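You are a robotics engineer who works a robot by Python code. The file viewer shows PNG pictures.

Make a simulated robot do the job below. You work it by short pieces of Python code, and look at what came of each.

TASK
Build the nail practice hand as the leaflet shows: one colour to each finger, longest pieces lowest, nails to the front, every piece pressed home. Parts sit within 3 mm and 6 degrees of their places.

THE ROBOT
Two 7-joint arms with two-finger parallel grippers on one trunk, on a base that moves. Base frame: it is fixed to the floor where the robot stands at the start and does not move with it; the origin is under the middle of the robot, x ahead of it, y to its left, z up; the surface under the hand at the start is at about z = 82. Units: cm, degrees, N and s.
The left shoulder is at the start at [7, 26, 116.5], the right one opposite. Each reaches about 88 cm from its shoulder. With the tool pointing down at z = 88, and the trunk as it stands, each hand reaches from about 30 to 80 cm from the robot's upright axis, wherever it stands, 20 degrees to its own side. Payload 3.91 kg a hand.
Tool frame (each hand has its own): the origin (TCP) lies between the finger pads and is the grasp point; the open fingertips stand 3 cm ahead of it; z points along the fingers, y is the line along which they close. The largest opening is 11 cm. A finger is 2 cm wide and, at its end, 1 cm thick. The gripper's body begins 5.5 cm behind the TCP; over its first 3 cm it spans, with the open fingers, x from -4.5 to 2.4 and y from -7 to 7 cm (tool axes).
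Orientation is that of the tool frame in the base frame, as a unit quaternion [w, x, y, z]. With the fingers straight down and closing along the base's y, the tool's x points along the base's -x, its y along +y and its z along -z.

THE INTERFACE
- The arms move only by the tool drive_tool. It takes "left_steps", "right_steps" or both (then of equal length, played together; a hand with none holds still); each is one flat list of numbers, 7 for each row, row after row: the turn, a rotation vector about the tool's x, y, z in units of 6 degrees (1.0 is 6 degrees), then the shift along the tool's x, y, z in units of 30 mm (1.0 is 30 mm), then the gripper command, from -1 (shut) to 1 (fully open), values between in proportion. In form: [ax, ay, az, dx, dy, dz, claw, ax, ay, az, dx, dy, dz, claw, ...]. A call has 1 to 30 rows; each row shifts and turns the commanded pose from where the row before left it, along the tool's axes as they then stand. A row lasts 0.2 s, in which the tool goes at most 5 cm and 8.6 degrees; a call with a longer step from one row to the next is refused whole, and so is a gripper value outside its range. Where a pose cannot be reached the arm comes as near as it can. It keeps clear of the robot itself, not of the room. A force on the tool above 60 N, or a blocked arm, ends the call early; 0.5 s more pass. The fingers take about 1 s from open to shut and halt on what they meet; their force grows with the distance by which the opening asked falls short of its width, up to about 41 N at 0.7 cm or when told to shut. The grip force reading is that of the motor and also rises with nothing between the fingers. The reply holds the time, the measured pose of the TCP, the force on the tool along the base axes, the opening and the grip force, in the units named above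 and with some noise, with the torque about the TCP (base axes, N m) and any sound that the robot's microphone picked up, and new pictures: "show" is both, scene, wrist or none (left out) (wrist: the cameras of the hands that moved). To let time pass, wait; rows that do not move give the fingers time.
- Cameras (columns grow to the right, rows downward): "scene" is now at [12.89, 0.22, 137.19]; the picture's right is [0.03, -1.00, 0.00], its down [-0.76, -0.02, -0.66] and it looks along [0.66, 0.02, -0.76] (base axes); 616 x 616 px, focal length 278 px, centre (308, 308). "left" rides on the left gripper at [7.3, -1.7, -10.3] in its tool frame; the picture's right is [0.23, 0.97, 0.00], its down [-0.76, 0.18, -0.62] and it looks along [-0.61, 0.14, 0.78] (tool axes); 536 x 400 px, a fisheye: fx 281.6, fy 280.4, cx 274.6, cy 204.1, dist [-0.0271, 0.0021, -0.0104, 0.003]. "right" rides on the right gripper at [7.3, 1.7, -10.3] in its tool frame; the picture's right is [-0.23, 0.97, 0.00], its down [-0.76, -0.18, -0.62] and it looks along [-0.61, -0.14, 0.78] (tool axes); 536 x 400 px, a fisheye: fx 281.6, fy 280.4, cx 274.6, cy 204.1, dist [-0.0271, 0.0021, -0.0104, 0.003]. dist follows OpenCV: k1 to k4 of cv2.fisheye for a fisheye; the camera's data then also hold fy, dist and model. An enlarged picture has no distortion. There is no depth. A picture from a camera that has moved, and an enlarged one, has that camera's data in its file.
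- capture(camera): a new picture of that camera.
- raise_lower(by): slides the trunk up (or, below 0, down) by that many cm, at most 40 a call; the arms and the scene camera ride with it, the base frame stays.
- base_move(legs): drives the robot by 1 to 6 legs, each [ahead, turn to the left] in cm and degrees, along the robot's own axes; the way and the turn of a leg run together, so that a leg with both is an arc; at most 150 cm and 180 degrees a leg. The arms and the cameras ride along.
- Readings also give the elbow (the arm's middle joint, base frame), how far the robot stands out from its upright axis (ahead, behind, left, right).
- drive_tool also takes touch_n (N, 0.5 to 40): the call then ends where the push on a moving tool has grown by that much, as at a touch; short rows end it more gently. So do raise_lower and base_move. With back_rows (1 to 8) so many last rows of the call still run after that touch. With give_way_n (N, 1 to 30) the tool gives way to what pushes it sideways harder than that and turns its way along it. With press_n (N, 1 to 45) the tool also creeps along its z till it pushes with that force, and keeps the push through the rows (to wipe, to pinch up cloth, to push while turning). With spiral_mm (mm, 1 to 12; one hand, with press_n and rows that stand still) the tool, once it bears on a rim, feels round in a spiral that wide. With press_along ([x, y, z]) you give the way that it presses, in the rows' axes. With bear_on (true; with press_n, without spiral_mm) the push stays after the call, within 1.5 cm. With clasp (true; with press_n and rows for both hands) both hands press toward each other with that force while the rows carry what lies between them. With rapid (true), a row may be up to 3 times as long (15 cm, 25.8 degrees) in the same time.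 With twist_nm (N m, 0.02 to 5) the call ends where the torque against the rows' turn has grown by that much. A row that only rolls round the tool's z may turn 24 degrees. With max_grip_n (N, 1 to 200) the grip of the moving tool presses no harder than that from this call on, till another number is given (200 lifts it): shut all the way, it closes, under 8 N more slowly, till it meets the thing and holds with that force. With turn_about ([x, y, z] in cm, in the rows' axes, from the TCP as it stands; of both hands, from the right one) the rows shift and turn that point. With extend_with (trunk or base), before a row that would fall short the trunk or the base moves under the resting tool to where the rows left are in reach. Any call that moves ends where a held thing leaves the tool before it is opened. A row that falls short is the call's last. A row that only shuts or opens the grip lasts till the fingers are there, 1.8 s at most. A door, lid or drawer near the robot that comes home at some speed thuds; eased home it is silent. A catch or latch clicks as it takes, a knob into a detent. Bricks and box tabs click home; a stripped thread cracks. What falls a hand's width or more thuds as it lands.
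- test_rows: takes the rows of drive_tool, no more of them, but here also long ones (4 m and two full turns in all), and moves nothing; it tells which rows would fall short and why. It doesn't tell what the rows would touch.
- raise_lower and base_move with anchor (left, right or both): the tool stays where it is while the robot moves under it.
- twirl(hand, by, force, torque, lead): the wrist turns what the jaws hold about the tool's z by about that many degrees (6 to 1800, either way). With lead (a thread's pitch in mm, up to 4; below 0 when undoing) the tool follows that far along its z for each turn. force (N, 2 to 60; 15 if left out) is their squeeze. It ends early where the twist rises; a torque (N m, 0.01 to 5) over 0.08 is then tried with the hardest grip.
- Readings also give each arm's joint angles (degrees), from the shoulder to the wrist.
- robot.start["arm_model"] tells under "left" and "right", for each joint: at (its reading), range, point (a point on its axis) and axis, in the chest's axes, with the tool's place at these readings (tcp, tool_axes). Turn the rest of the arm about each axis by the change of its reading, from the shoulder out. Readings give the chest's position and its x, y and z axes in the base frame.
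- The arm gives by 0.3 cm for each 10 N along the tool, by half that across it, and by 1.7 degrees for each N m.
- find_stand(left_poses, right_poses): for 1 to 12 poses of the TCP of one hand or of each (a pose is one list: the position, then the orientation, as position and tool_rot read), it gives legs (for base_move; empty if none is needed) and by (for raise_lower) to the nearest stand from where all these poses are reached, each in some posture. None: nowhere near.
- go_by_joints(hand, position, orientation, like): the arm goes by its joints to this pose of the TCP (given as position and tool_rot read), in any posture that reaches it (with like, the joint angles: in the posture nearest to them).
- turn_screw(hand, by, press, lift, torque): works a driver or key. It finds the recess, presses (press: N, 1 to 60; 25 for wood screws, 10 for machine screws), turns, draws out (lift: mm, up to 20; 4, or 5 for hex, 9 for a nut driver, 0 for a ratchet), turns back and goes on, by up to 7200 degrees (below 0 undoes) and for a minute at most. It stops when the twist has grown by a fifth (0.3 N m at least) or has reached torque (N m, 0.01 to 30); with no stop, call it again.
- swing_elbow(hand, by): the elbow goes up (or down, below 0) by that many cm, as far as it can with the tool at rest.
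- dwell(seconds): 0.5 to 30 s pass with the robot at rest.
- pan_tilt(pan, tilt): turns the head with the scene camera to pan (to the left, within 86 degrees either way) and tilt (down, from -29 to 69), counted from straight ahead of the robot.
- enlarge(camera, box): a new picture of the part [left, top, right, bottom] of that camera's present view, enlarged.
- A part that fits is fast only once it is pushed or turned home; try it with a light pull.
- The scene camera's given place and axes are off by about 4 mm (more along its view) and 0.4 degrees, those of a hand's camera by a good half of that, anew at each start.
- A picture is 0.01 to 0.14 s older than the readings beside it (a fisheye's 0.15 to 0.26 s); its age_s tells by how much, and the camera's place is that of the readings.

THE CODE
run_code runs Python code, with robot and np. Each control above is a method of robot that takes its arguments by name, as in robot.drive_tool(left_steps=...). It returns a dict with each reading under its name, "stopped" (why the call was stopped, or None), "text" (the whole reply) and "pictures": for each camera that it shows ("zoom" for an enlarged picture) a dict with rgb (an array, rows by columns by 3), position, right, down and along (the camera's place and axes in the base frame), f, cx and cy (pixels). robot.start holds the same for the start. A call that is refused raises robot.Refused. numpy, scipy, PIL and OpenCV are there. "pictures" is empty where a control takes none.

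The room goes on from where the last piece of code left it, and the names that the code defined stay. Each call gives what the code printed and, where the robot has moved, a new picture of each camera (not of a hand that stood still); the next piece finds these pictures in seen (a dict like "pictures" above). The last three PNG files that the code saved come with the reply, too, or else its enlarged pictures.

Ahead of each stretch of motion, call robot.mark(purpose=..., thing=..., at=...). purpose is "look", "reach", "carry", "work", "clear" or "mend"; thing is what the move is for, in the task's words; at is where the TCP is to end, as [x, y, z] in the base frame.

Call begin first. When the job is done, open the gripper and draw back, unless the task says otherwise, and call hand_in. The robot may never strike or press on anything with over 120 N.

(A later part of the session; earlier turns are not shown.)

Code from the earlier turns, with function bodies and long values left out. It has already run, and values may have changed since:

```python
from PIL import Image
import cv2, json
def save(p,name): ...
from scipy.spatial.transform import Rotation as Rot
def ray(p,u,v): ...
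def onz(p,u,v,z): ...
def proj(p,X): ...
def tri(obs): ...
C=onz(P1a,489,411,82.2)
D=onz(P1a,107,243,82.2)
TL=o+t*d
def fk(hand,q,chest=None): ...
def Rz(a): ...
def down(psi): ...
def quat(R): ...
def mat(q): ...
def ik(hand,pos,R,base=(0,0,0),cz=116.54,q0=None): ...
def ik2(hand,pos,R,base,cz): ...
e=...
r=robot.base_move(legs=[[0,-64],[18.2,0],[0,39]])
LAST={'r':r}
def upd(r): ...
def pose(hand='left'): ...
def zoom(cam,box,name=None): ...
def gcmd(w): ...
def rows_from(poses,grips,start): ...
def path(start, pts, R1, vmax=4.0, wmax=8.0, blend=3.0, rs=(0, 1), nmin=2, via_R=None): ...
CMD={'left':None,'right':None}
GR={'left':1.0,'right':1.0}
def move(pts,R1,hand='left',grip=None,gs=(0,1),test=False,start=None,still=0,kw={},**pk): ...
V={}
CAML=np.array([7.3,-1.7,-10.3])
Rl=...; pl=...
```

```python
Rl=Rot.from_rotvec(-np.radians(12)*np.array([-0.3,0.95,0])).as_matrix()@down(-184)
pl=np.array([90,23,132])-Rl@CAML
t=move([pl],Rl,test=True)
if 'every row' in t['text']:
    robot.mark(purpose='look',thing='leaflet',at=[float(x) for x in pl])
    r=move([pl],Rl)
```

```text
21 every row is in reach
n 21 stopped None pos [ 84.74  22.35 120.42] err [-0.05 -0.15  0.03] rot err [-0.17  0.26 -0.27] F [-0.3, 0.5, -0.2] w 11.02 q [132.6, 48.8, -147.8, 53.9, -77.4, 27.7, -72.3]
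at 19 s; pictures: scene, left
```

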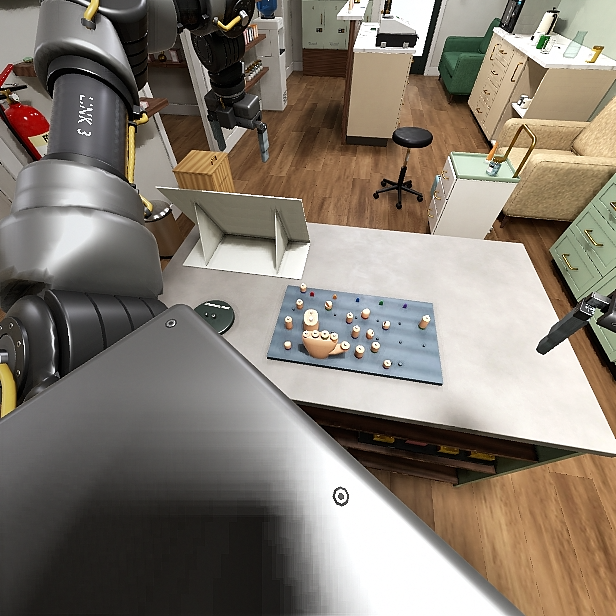

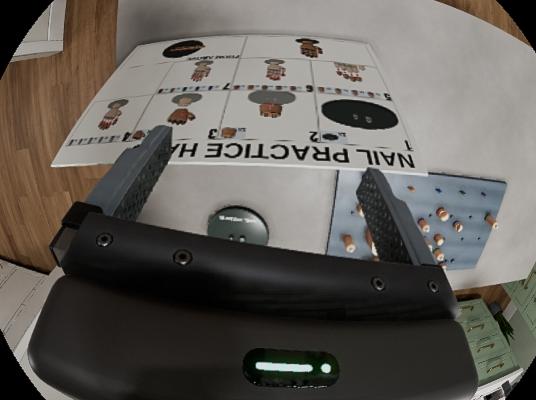

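```python
tiles=[]
for y0 in (25,95):
    for x0 in range(45,430,75):
        tiles.append(zoom('left',[x0,y0,x0+88,y0+88]))
full=seen['left']
up=(TL-D)/np.linalg.norm(TL-D)
O=C+up*31.5-e*2.0
def rect(pics,O,ex,ey,w,h,ppc):
    gx,gy=np.meshgrid(np.arange(int(w*ppc))/ppc,np.arange(int(h*ppc))/ppc)
    X=O+gx.reshape(-1,1)*ex+gy.reshape(-1,1)*ey
    out=np.zeros(gx.shape+(3,),np.uint8)
    for p in pics:
        uv=proj(p,X).astype(np.float32); mx=uv[:,0].reshape(gx.shape);my=uv[:,1].reshape(gx.shape)
        H,W=p['rgb'].shape[:2]; ok=(mx>1)&(my>1)&(mx<W-2)&(my<H-2)
        im=cv2.remap(p['rgb'],mx,my,cv2.INTER_CUBIC); out[ok]=im[ok]
    return out
im=rect([full]+tiles,O,e,-up,46,34,40); Image.fromarray(im).save('a.png')
V['l3']=zoom('left',[195,190,283,260],'b.png')
V['l4']=zoom('left',[325,165,425,265]); V['l5']=zoom('left',[410,165,510,275],'c.png')
```

```text
at 19 s; pictures: a.png, b.png, c.png
```

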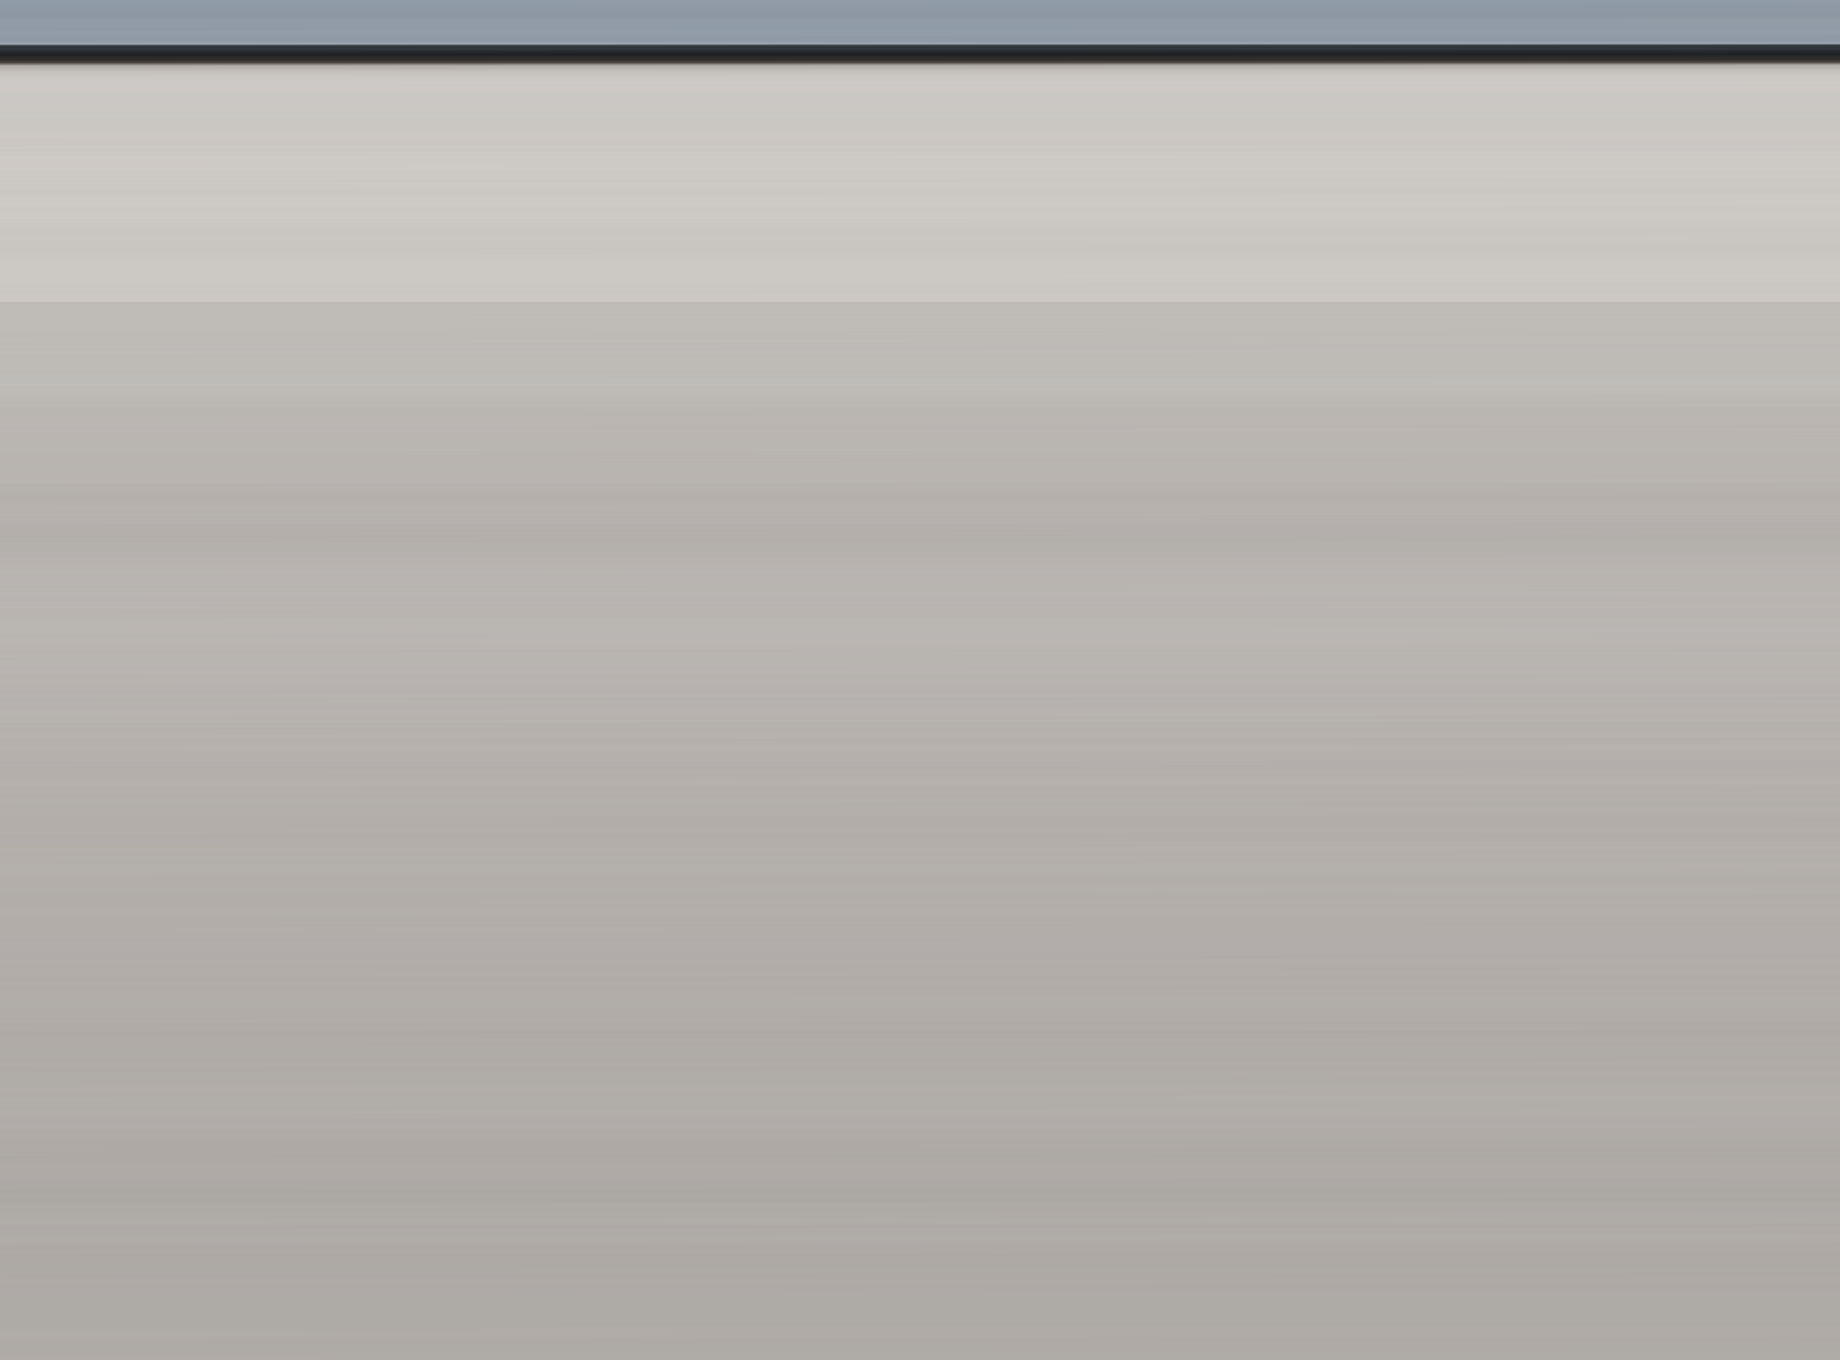

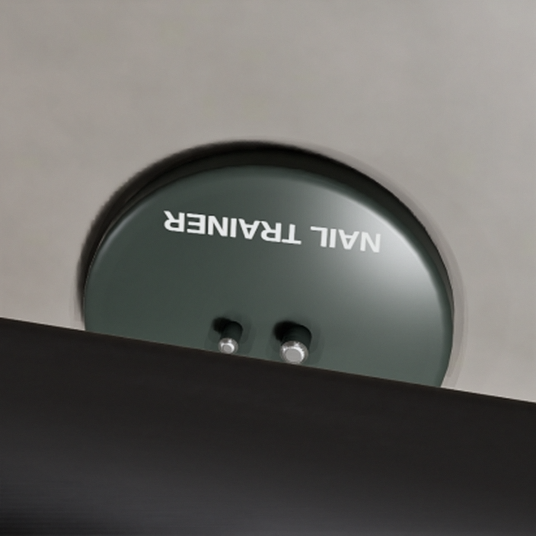

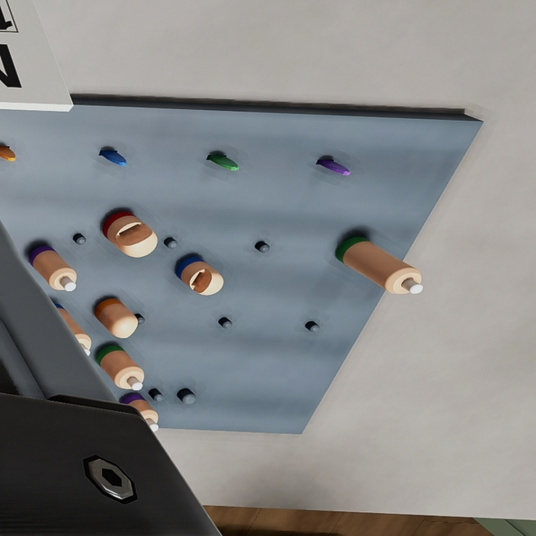

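```python
ee=(D-C)/np.linalg.norm(D-C)
O=C+up*31.5-ee*2.0
im=rect([full]+tiles,O,ee,-up,46,34,40); Image.fromarray(im).save('a.png')
```

```text
at 19 s; pictures: a.png
```

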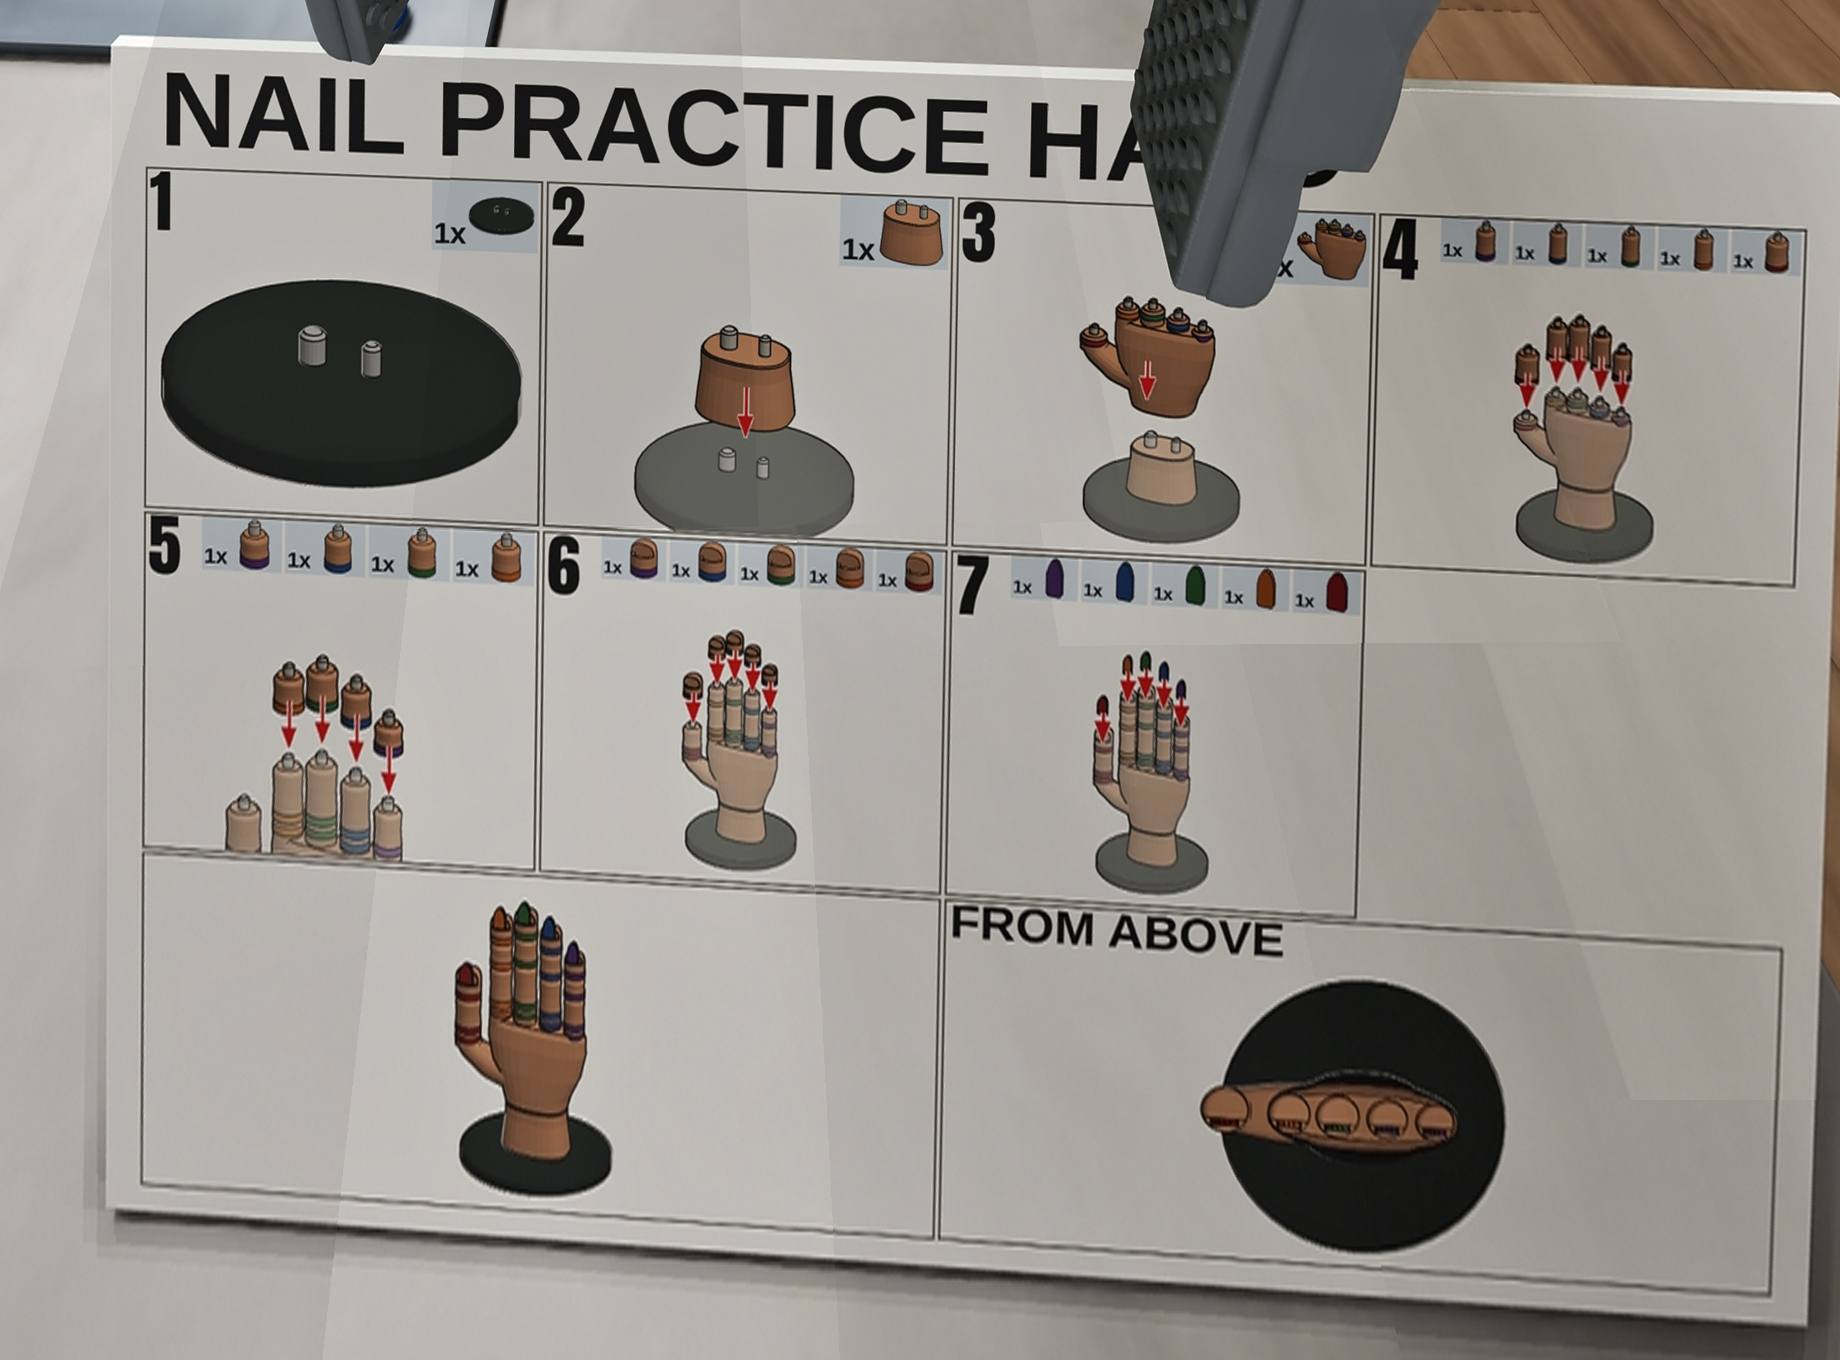

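```python
def crop(px,py,w,h,ppc):
    return rect([full]+tiles,O+ee*px/40-up*py/40,ee,-up,w/40,h/40,ppc)
a=crop(420,880,220,330,130); b=crop(1180,960,350,330,130)
Image.fromarray(np.hstack([a,b])).save('a.png')
a=crop(590,525,780,110,90); Image.fromarray(a).save('b.png')
a=crop(660,180,740,380,80); Image.fromarray(a).save('c.png')
```

```text
at 19 s; pictures: a.png, b.png, c.png
```

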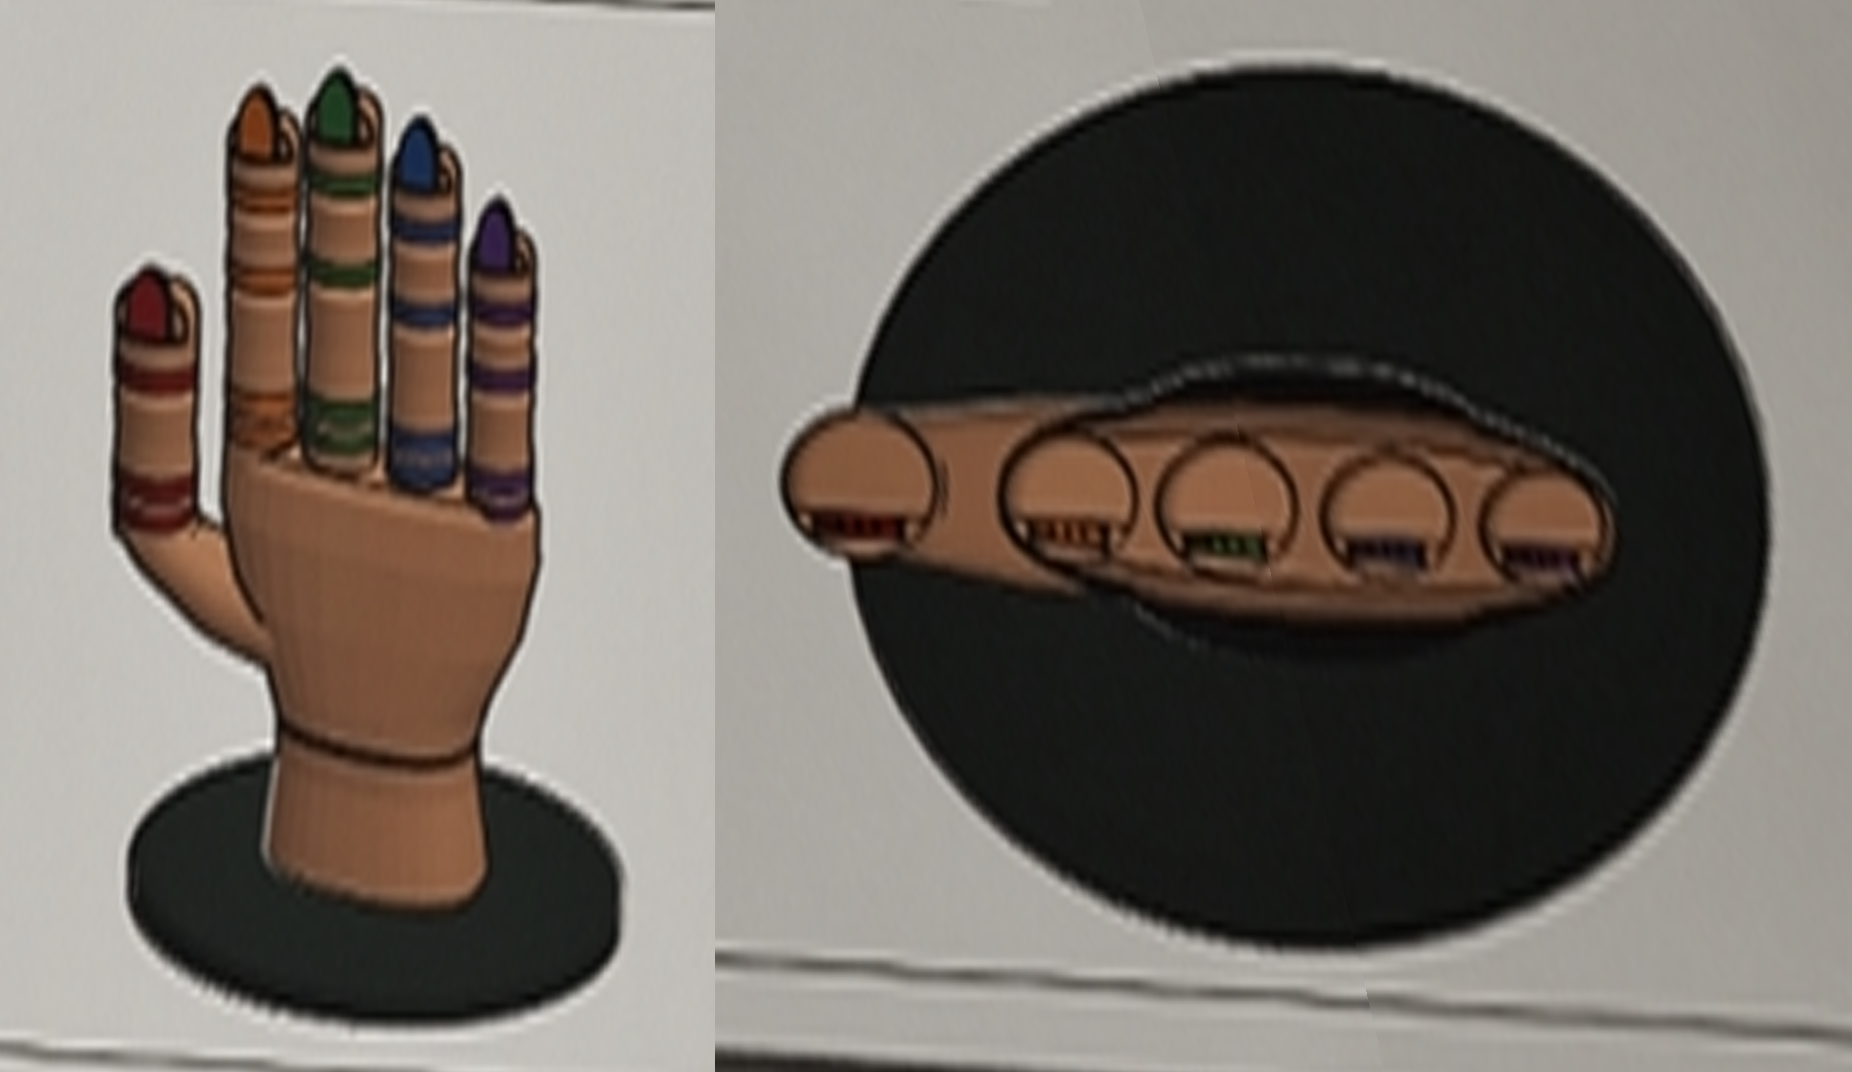

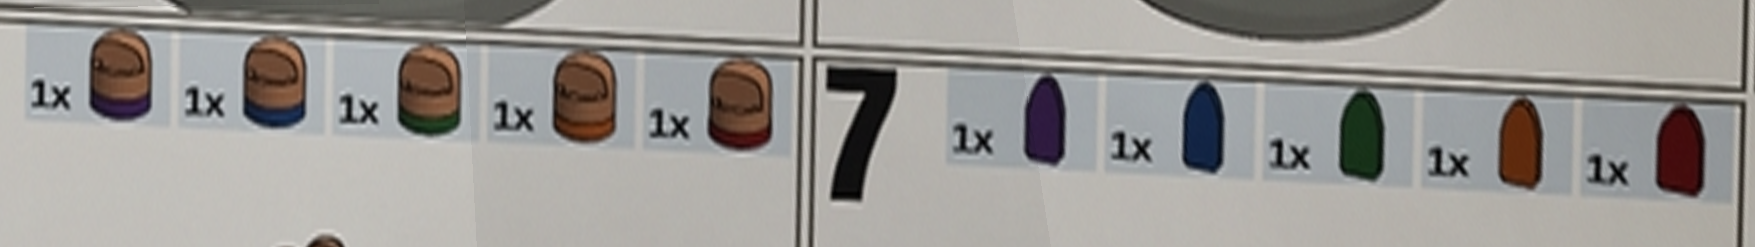

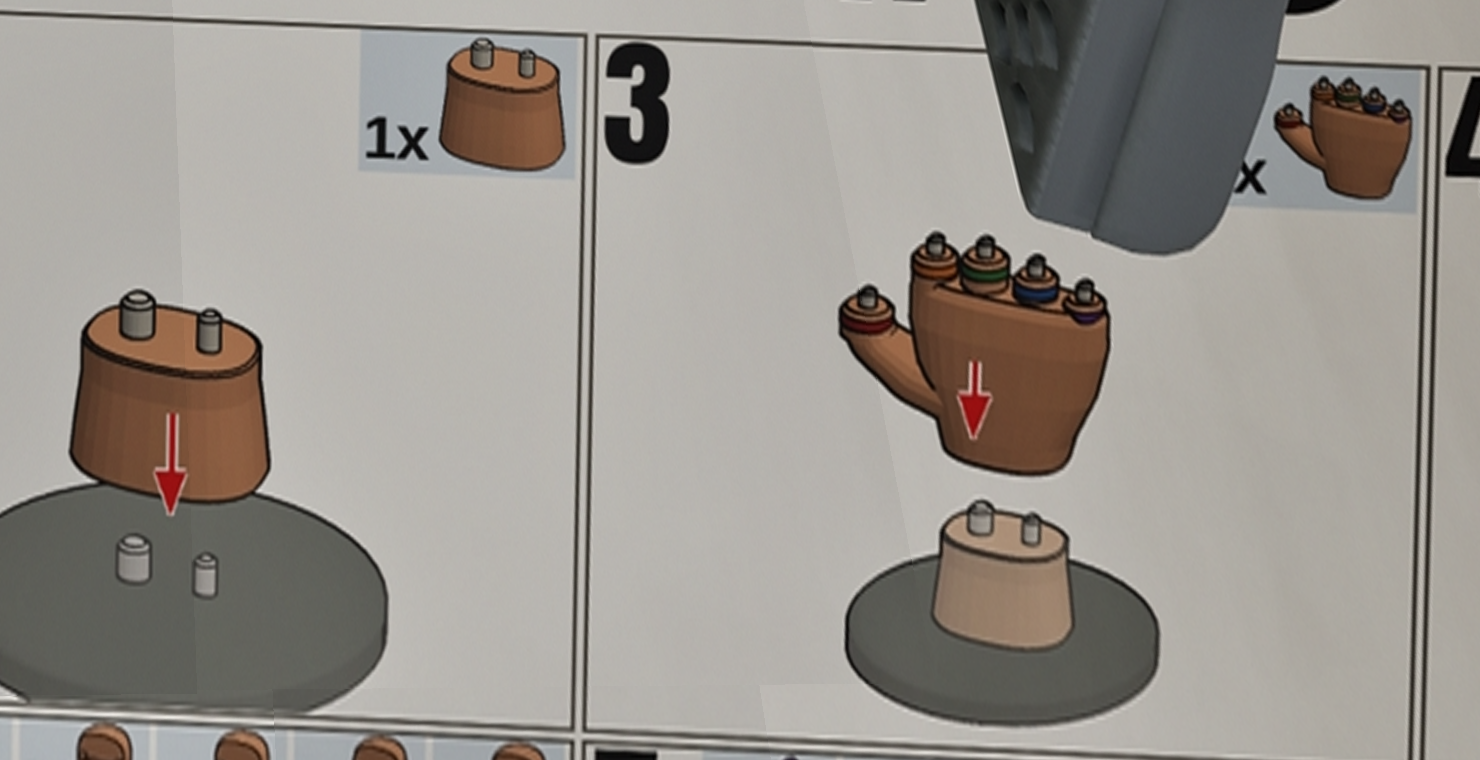

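```python
print('wrist big',tri([(V['s1'],270,254),(V['l2'],290,27)]))
print('wrist small',tri([(V['s1'],272,213),(V['l2'],304,90)]))
print('green prox',tri([(V['s2'],515,216),(V['l5'],417,289)]))
print('base pegs',onz(V['l3'],294,354,84.2),onz(V['l3'],228,347,84.2))
def mark(purpose,thing,at): robot.mark(purpose=purpose,thing=thing,at=[round(float(x),2) for x in at])
tgt=[66,-3,108]
t=move([[74,8,119],tgt],down(-167),test=True,blend=10)
if 'every row' in t['text']:
    mark('reach','wrist piece',[62,-4,88])
    r=move([[74,8,119],tgt],down(-167),blend=10,grip=gcmd(8.0))
```

```text
wrist big (array([61.26, -3.12, 88.41]), [array([-1. , -0.5]), array([-1.2,  0.2])])
wrist small (array([63.46, -2.55, 88.5 ]), [array([-0.9, -0.4]), array([-1. ,  0.2])])
green prox (array([ 70.79, -32.66,  88.4 ]), [array([-6. ,  3.8]), array([7.1, 0.1])])
base pegs [56.36 25.71 84.2 ] [56.25 28.04 84.2 ]
10 every row is in reach
n 10 stopped None pos [ 65.83  -2.98 107.94] err [-0.17  0.02 -0.06] rot err [-0.1  -0.13 -0.37] F [0.2, 0.1, 0.1] w 8.0 q [122.7, 46.6, -128.3, 114.1, -69.0, 14.4, 9.9]
at 22 s; pictures: scene, left
```

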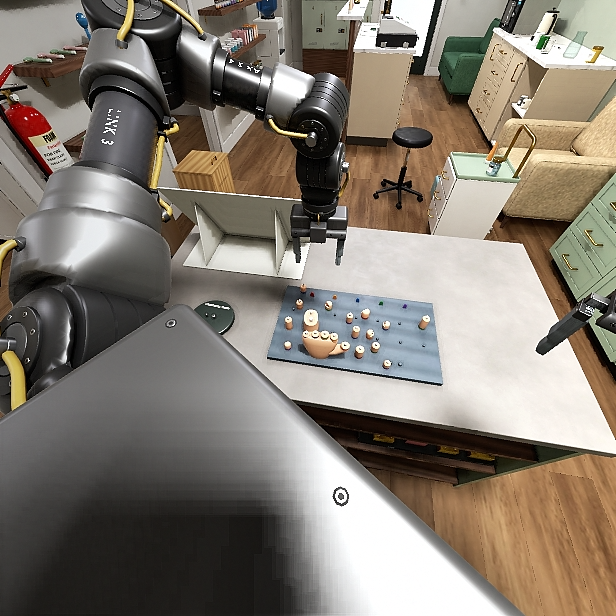

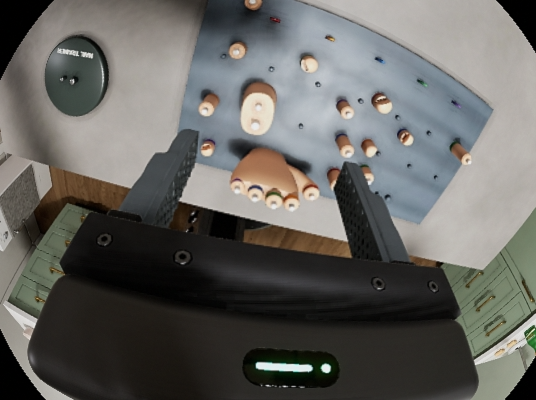

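```python
V['m1']=zoom('left',[192,35,292,165]);V['m2']=zoom('left',[225,135,325,225]);V['m3']=zoom('left',[325,75,425,195])
V['m4']=zoom('left',[40,35,120,120]);V['m5']=zoom('left',[235,0,345,85]);V['m6']=zoom('left',[365,45,485,175])
def sheet(keys,name,cols=3):
    ims=[V[k]['rgb'] if isinstance(k,str) else k for k in keys]
    H=max(i.shape[0] for i in ims);W=max(i.shape[1] for i in ims)
    rows=(len(ims)+cols-1)//cols; out=np.zeros((H*rows,W*min(cols,len(ims)),3),np.uint8)
    for i,im in enumerate(ims): out[i//cols*H:i//cols*H+im.shape[0],i%cols*W:i%cols*W+im.shape[1]]=im
    Image.fromarray(out).save(name)
sheet(['m1','m2','m3','m4','m5','m6'],'a.png')
for k in ['m1','m2','m3','m4','m5','m6']: print(k,V[k]['rgb'].shape,V[k]['f'],V[k]['cx'],V[k]['cy'])
print(repr(V['m1']['position']),V['m1']['right'].tolist(),V['m1']['down'].tolist(),V['m1']['along'].tolist(),LAST['r']['left_position'],LAST['r']['left_tool_rot'])
for k in ['l1','l3','m1']:
    p,R=V[k]['tool']; print(R.T@(V[k]['position']-p), np.round(R.T@np.stack([V[k]['right'],V[k]['down'],V[k]['along']],1),4).tolist())
```

```text
m1 (536, 536, 3) 914.8 396.7 664.3
m2 (536, 536, 3) 1459.6 265.7 399.0
m3 (536, 536, 3) 1002.5 -153.1 568.6
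m4 (536, 536, 3) 640.8 948.1 723.7
m5 (536, 536, 3) 1068.8 189.9 1015.0
m6 (536, 536, 3) 653.8 -219.2 589.8
array([ 72.57,   0.27, 118.26]) [0.4338, -0.9009, 0.0004] [-0.7054, -0.3394, 0.6223] [-0.5606, -0.2702, -0.7828] [65.83, -2.98, 107.94] [0.001, 0.994, 0.11, 0.001]
[  7.36  -1.8  -10.37] [[0.2255, -0.763, -0.6058], [0.9743, 0.1764, 0.1403], [-0.0002, -0.6218, 0.7831]]
[  7.5   -1.75 -10.29] [[0.2254, -0.7617, -0.6075], [0.9743, 0.1751, 0.1418], [-0.0016, -0.6237, 0.7816]]
[  7.31  -1.67 -10.31] [[0.2263, -0.7614, -0.6075], [0.9739, 0.1783, 0.1394], [0.0022, -0.6233, 0.782]]
at 22 s; pictures: a.png
```

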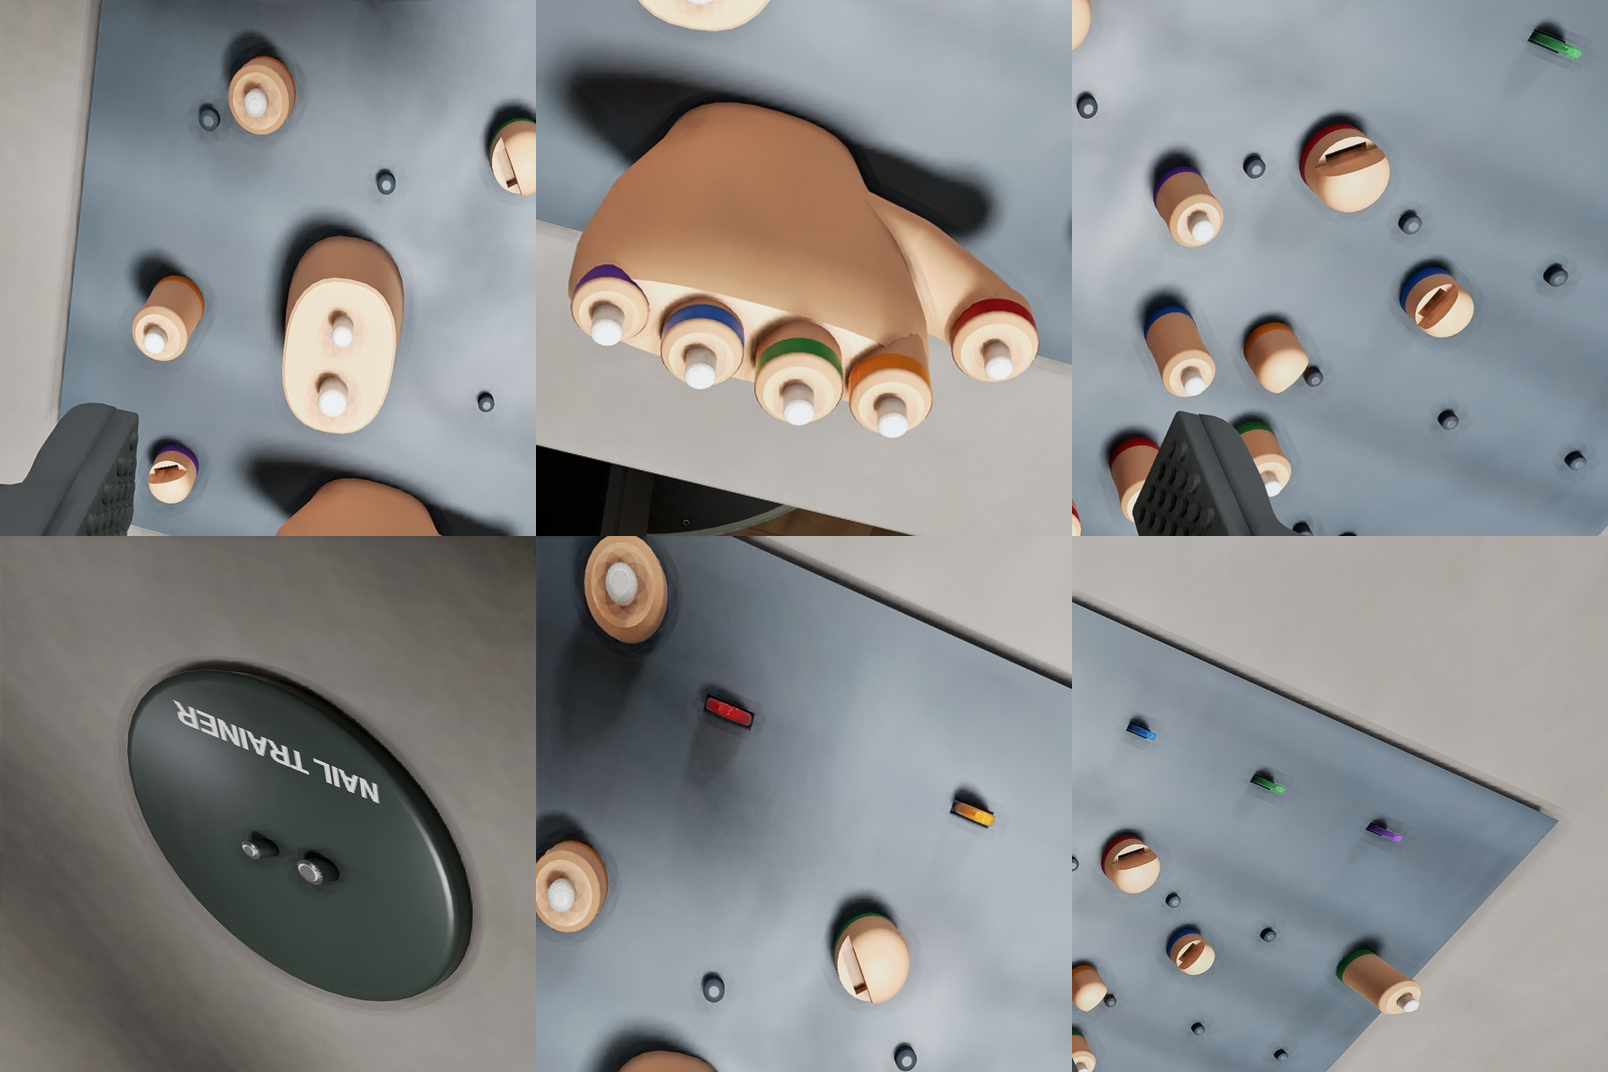

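```python
for i in range(3):
    r=upd(robot.dwell(seconds=0.5)); c=robot.capture(camera='left')
    p=c['pictures']['left']; print(r['left_position'],r['left_tool_rot'],r['left_joint angles'],r['chest position'],p['position'].tolist(),p['along'].tolist())
print(c.keys()); print(r['text'])
q=r['left_joint angles']; t,Rq,_=fk('left',q); Ca=np.array(r['chest axes']).T; print(Ca@t+r['chest position'])
```

```text
[65.87, -2.95, 107.94] [0.001, 0.994, 0.109, 0.0] [122.7, 46.7, -128.3, 114.0, -69.0, 14.5, 9.8] [7.8, -15.68, 128.28] [72.62, 0.32, 118.26] [-0.5619, -0.2712, -0.7815]
[65.88, -2.94, 107.94] [0.001, 0.994, 0.109, 0.0] [122.7, 46.7, -128.3, 114.0, -69.0, 14.5, 9.7] [7.81, -15.68, 128.28] [72.8, 0.39, 118.42] [-0.5606, -0.2737, -0.7815]
[65.87, -2.93, 107.94] [0.001, 0.994, 0.109, 0.0] [122.7, 46.7, -128.3, 114.0, -69.0, 14.5, 9.7] [7.81, -15.68, 128.28] [72.8, 0.39, 118.42] [-0.5606, -0.2737, -0.7815]
dict_keys(['stopped', 'text', 'taken', 'pictures'])
clock: 23.3
left_position: [65.87, -2.93, 107.94]
left_tool_rot: [0.001, 0.994, 0.109, 0.0]
left_ft_force: [-0.1, 0.2, 1.1]
left_mean force: [0.01, -0.02, 0.17]
left_wrist_torque: [-0.02, -0.01, 0.01]
left_gripper_width: 8.0
left_gripper_force: 0.1
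left_joint angles: [122.7, 46.7, -128.3, 114.0, -69.0, 14.5, 9.7]
left_elbow: [57.73, 18.53, 142.0]
right_position: [43.28, -44.25, 120.04]
right_tool_rot: [-0.001, 0.213, 0.977, 0.0]
right_ft_force: [0.5, 0.0, 0.5]
right_mean force: [-0.05, -0.11, 0.27]
right_wrist_torque: [-0.01, -0.02, 0.03]
right_gripper_width: 11.02
right_gripper_force: 0.0
right_joint angles: [131.4, 16.4, -110.8, 115.1, -65.3, 32.3, -171.4]
right_elbow: [25.89, -61.26, 151.77]
trunk travel left (down, up): [-79.3, 14.7]
robot x, y, heading: [7.91, -15.55, -24.6]
stands out: [54.8, 28.4, 60.0, 40.7]
chest position: [7.81, -15.68, 128.28]
chest axes: [[0.9092, -0.4164, -0.0002], [0.4164, 0.9092, -0.0001], [0.0002, 0.0, 1.0]]
head pan, tilt: [42.0, 52.0]
[ 66.04  -2.91 107.91]
at 23 s; pictures: scene
```

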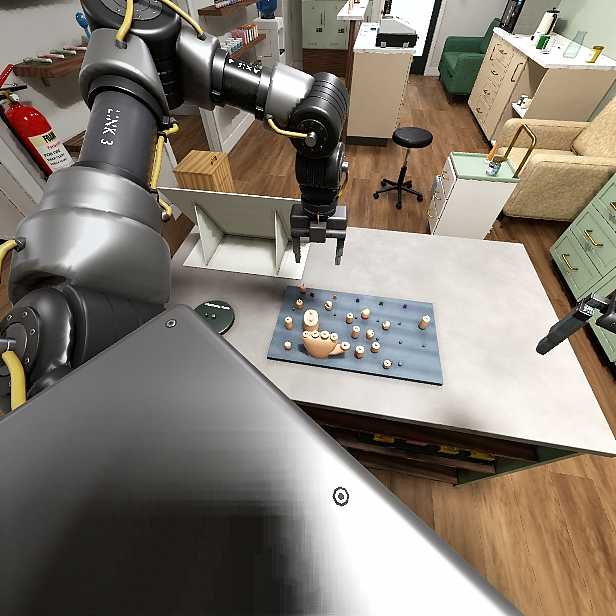

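```python
V['f1']=zoom('left',[135,120,235,230]);V['f2']=zoom('left',[305,150,405,260])
MR=np.array([[0.2257,-0.7620,-0.6070],[0.9742,0.1766,0.1405],[0.0,-0.6230,0.7822]])
u_,s_,vt_=np.linalg.svd(MR); MR=u_@vt_; Mt=np.array([7.33,-1.70,-10.3])
def intool(p,MR_=None,Mt_=None):
    MR_=MR if MR_ is None else MR_; Mt_=Mt if Mt_ is None else Mt_
    q=dict(p); q['position']=Mt_; q['right'],q['down'],q['along']=MR_.T; return q
def draw(p,polys,scale=1,col=(255,0,0)):
    im=cv2.resize(p['rgb'],None,fx=scale,fy=scale,interpolation=cv2.INTER_CUBIC) if scale!=1 else p['rgb'].copy()
    for P in polys:
        uv=(proj(p,P)+0.5)*scale-0.5
        if len(uv)==1: cv2.drawMarker(im,tuple(int(round(x)) for x in uv[0]),col,cv2.MARKER_CROSS,9,1)
        else: cv2.polylines(im,[np.round(uv*16).astype(np.int32)],False,col,1,cv2.LINE_AA,4)
    return im
def fing(w): return [np.array([[1,s*w/2,-3],[1,s*w/2,3],[-1,s*w/2,3],[-1,s*w/2,-3]]) for s in(-1,1)]
sheet([draw(intool(V[k]),fing(8.0),2) for k in('f1','f2')],'a.png')
```

```text
at 23 s; pictures: none, as the robot has not moved
```

View /workdir/runs/start0/a.png

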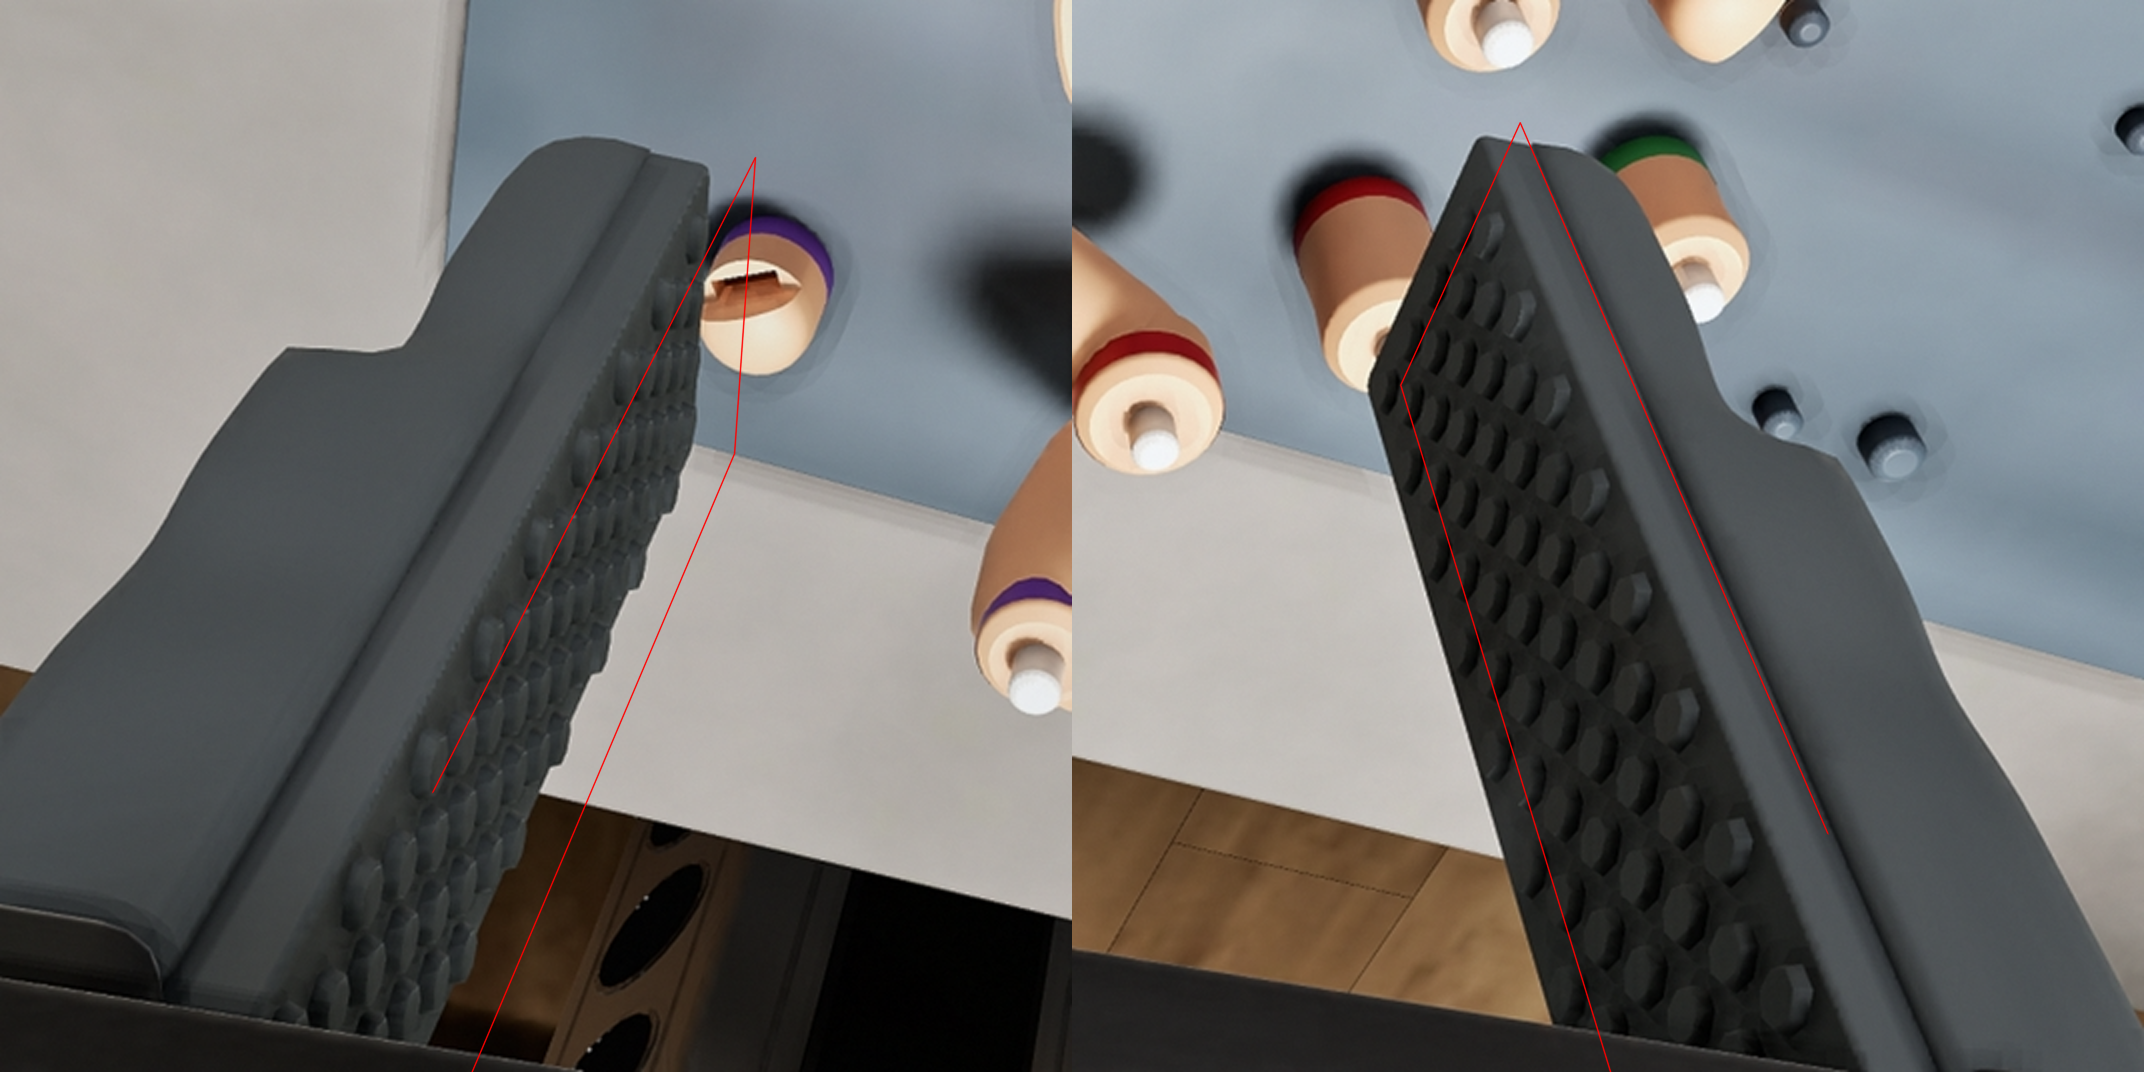

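```python
from scipy import ndimage as ndi
def pegtop(p,u,v,dist,rad=0.28,search=2.2):
    rp=p['f']*rad/dist*(1+((u-p['cx'])**2+(v-p['cy'])**2)/p['f']**2)**0.75
    H,W=p['rgb'].shape[:2]; s=int(rp*(search+1.3))+2
    if u<rp or v<rp or u>W-rp or v>H-rp: return None
    x0,y0=max(0,int(u)-s),max(0,int(v)-s); im=p['rgb'][y0:int(v)+s+1,x0:int(u)+s+1].astype(float)
    B=im[...,2]-0.5*np.abs(im[...,0]-im[...,2]); Bs=ndi.gaussian_filter(B,rp*0.45)
    yy,xx=np.mgrid[:B.shape[0],:B.shape[1]]
    Bs[np.hypot(xx+x0-u,yy+y0-v)>search*rp]=-1e3
    j,i=np.unravel_index(Bs.argmax(),Bs.shape); d=np.hypot(xx-i,yy-j)
    top=np.median(B[d<0.55*rp]); bg=np.percentile(B[(d>1.25*rp)&(d<1.8*rp)],80)
    if top-bg<12: return None
    th=top-0.4*(top-bg); m=ndi.binary_opening(ndi.binary_fill_holes((B>th)&(d<1.6*rp)),iterations=max(1,int(rp/4)))
    lab,n=ndi.label(m)
    if lab[j,i]==0: return None
    m=lab==lab[j,i]; cy_,cx_=ndi.center_of_mass(m)
    return cx_+x0,cy_+y0,np.sqrt(m.sum()/np.pi)/rp
PT={'blue_mid':[74.3,3.2,86.1],'orange_mid':[68.05,2.35,86.0],'orange_prox':[60.5,2.3,87.9],'purple_prox':[65.8,-12.5,87.8],'blue_prox':[62.3,-15.2,87.6],
'red_prox':[57.1,-17.4,86.8],'green_mid':[59.4,-20.95,86.6],'purple_mid':[55.5,-24.5,85.9],'green_prox':[70.8,-32.7,88.4],'wrist_big':[61.26,-3.12,88.41],'wrist_small':[63.46,-2.55,88.5],
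'k_purple':[54.3,-3.9,92.1],'k_blue':[54.5,-6.05,92.8],'k_green':[54.8,-8.2,93.3],'k_orange':[55.05,-10.5,92.95],'k_red':[55.3,-13.45,89.6]}
PT={k:np.array(v) for k,v in PT.items()}
Mt=np.array([7.33,-1.45,-10.3])
def world(p,tool=None):
    t,R=tool or p['tool']; q=dict(p); q['position']=t+R@Mt; q['right'],q['down'],q['along']=(R@MR).T; return q
def detect(keys,names=None,search=2.2,cam=None):
    out=[]
    for k in keys:
        p=(cam or world)(V[k]) if 'tool' in V[k] else V[k]
        for n in names or PT:
            X=PT[n]; u,v=proj(p,X)[0]; d=np.linalg.norm(X-p['position'])
            if (X-p['position'])@p['along']<1: continue
            g=pegtop(p,u,v,d,0.42 if n=='wrist_big' else 0.28,search)
            if g and 0.6<g[2]<1.35: out.append((k,n,g[0],g[1]))
    return out
def contact(ob,name='a.png',h=26,sc=3):
    ims=[]
    for k,n,u,v in ob:
        im=cv2.getRectSubPix(V[k]['rgb'],(2*h+1,2*h+1),(float(u),float(v))); im=cv2.resize(im,None,fx=sc,fy=sc,interpolation=cv2.INTER_CUBIC)
        cv2.drawMarker(im,(im.shape[1]//2,im.shape[0]//2),(255,0,0),cv2.MARKER_CROSS,9,1); cv2.putText(im,k+' '+n,(2,12),0,0.42,(0,255,0),1); ims.append(im)
    sheet(ims,name,cols=11)
ob=detect(['s1','s2','l1','l2','l4','l5','m1','m2','m3','m5','m6'],search=2.8); contact(ob,'d1.png'); print(len(ob))
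```

```text
47
at 23 s; pictures: d1.png
```

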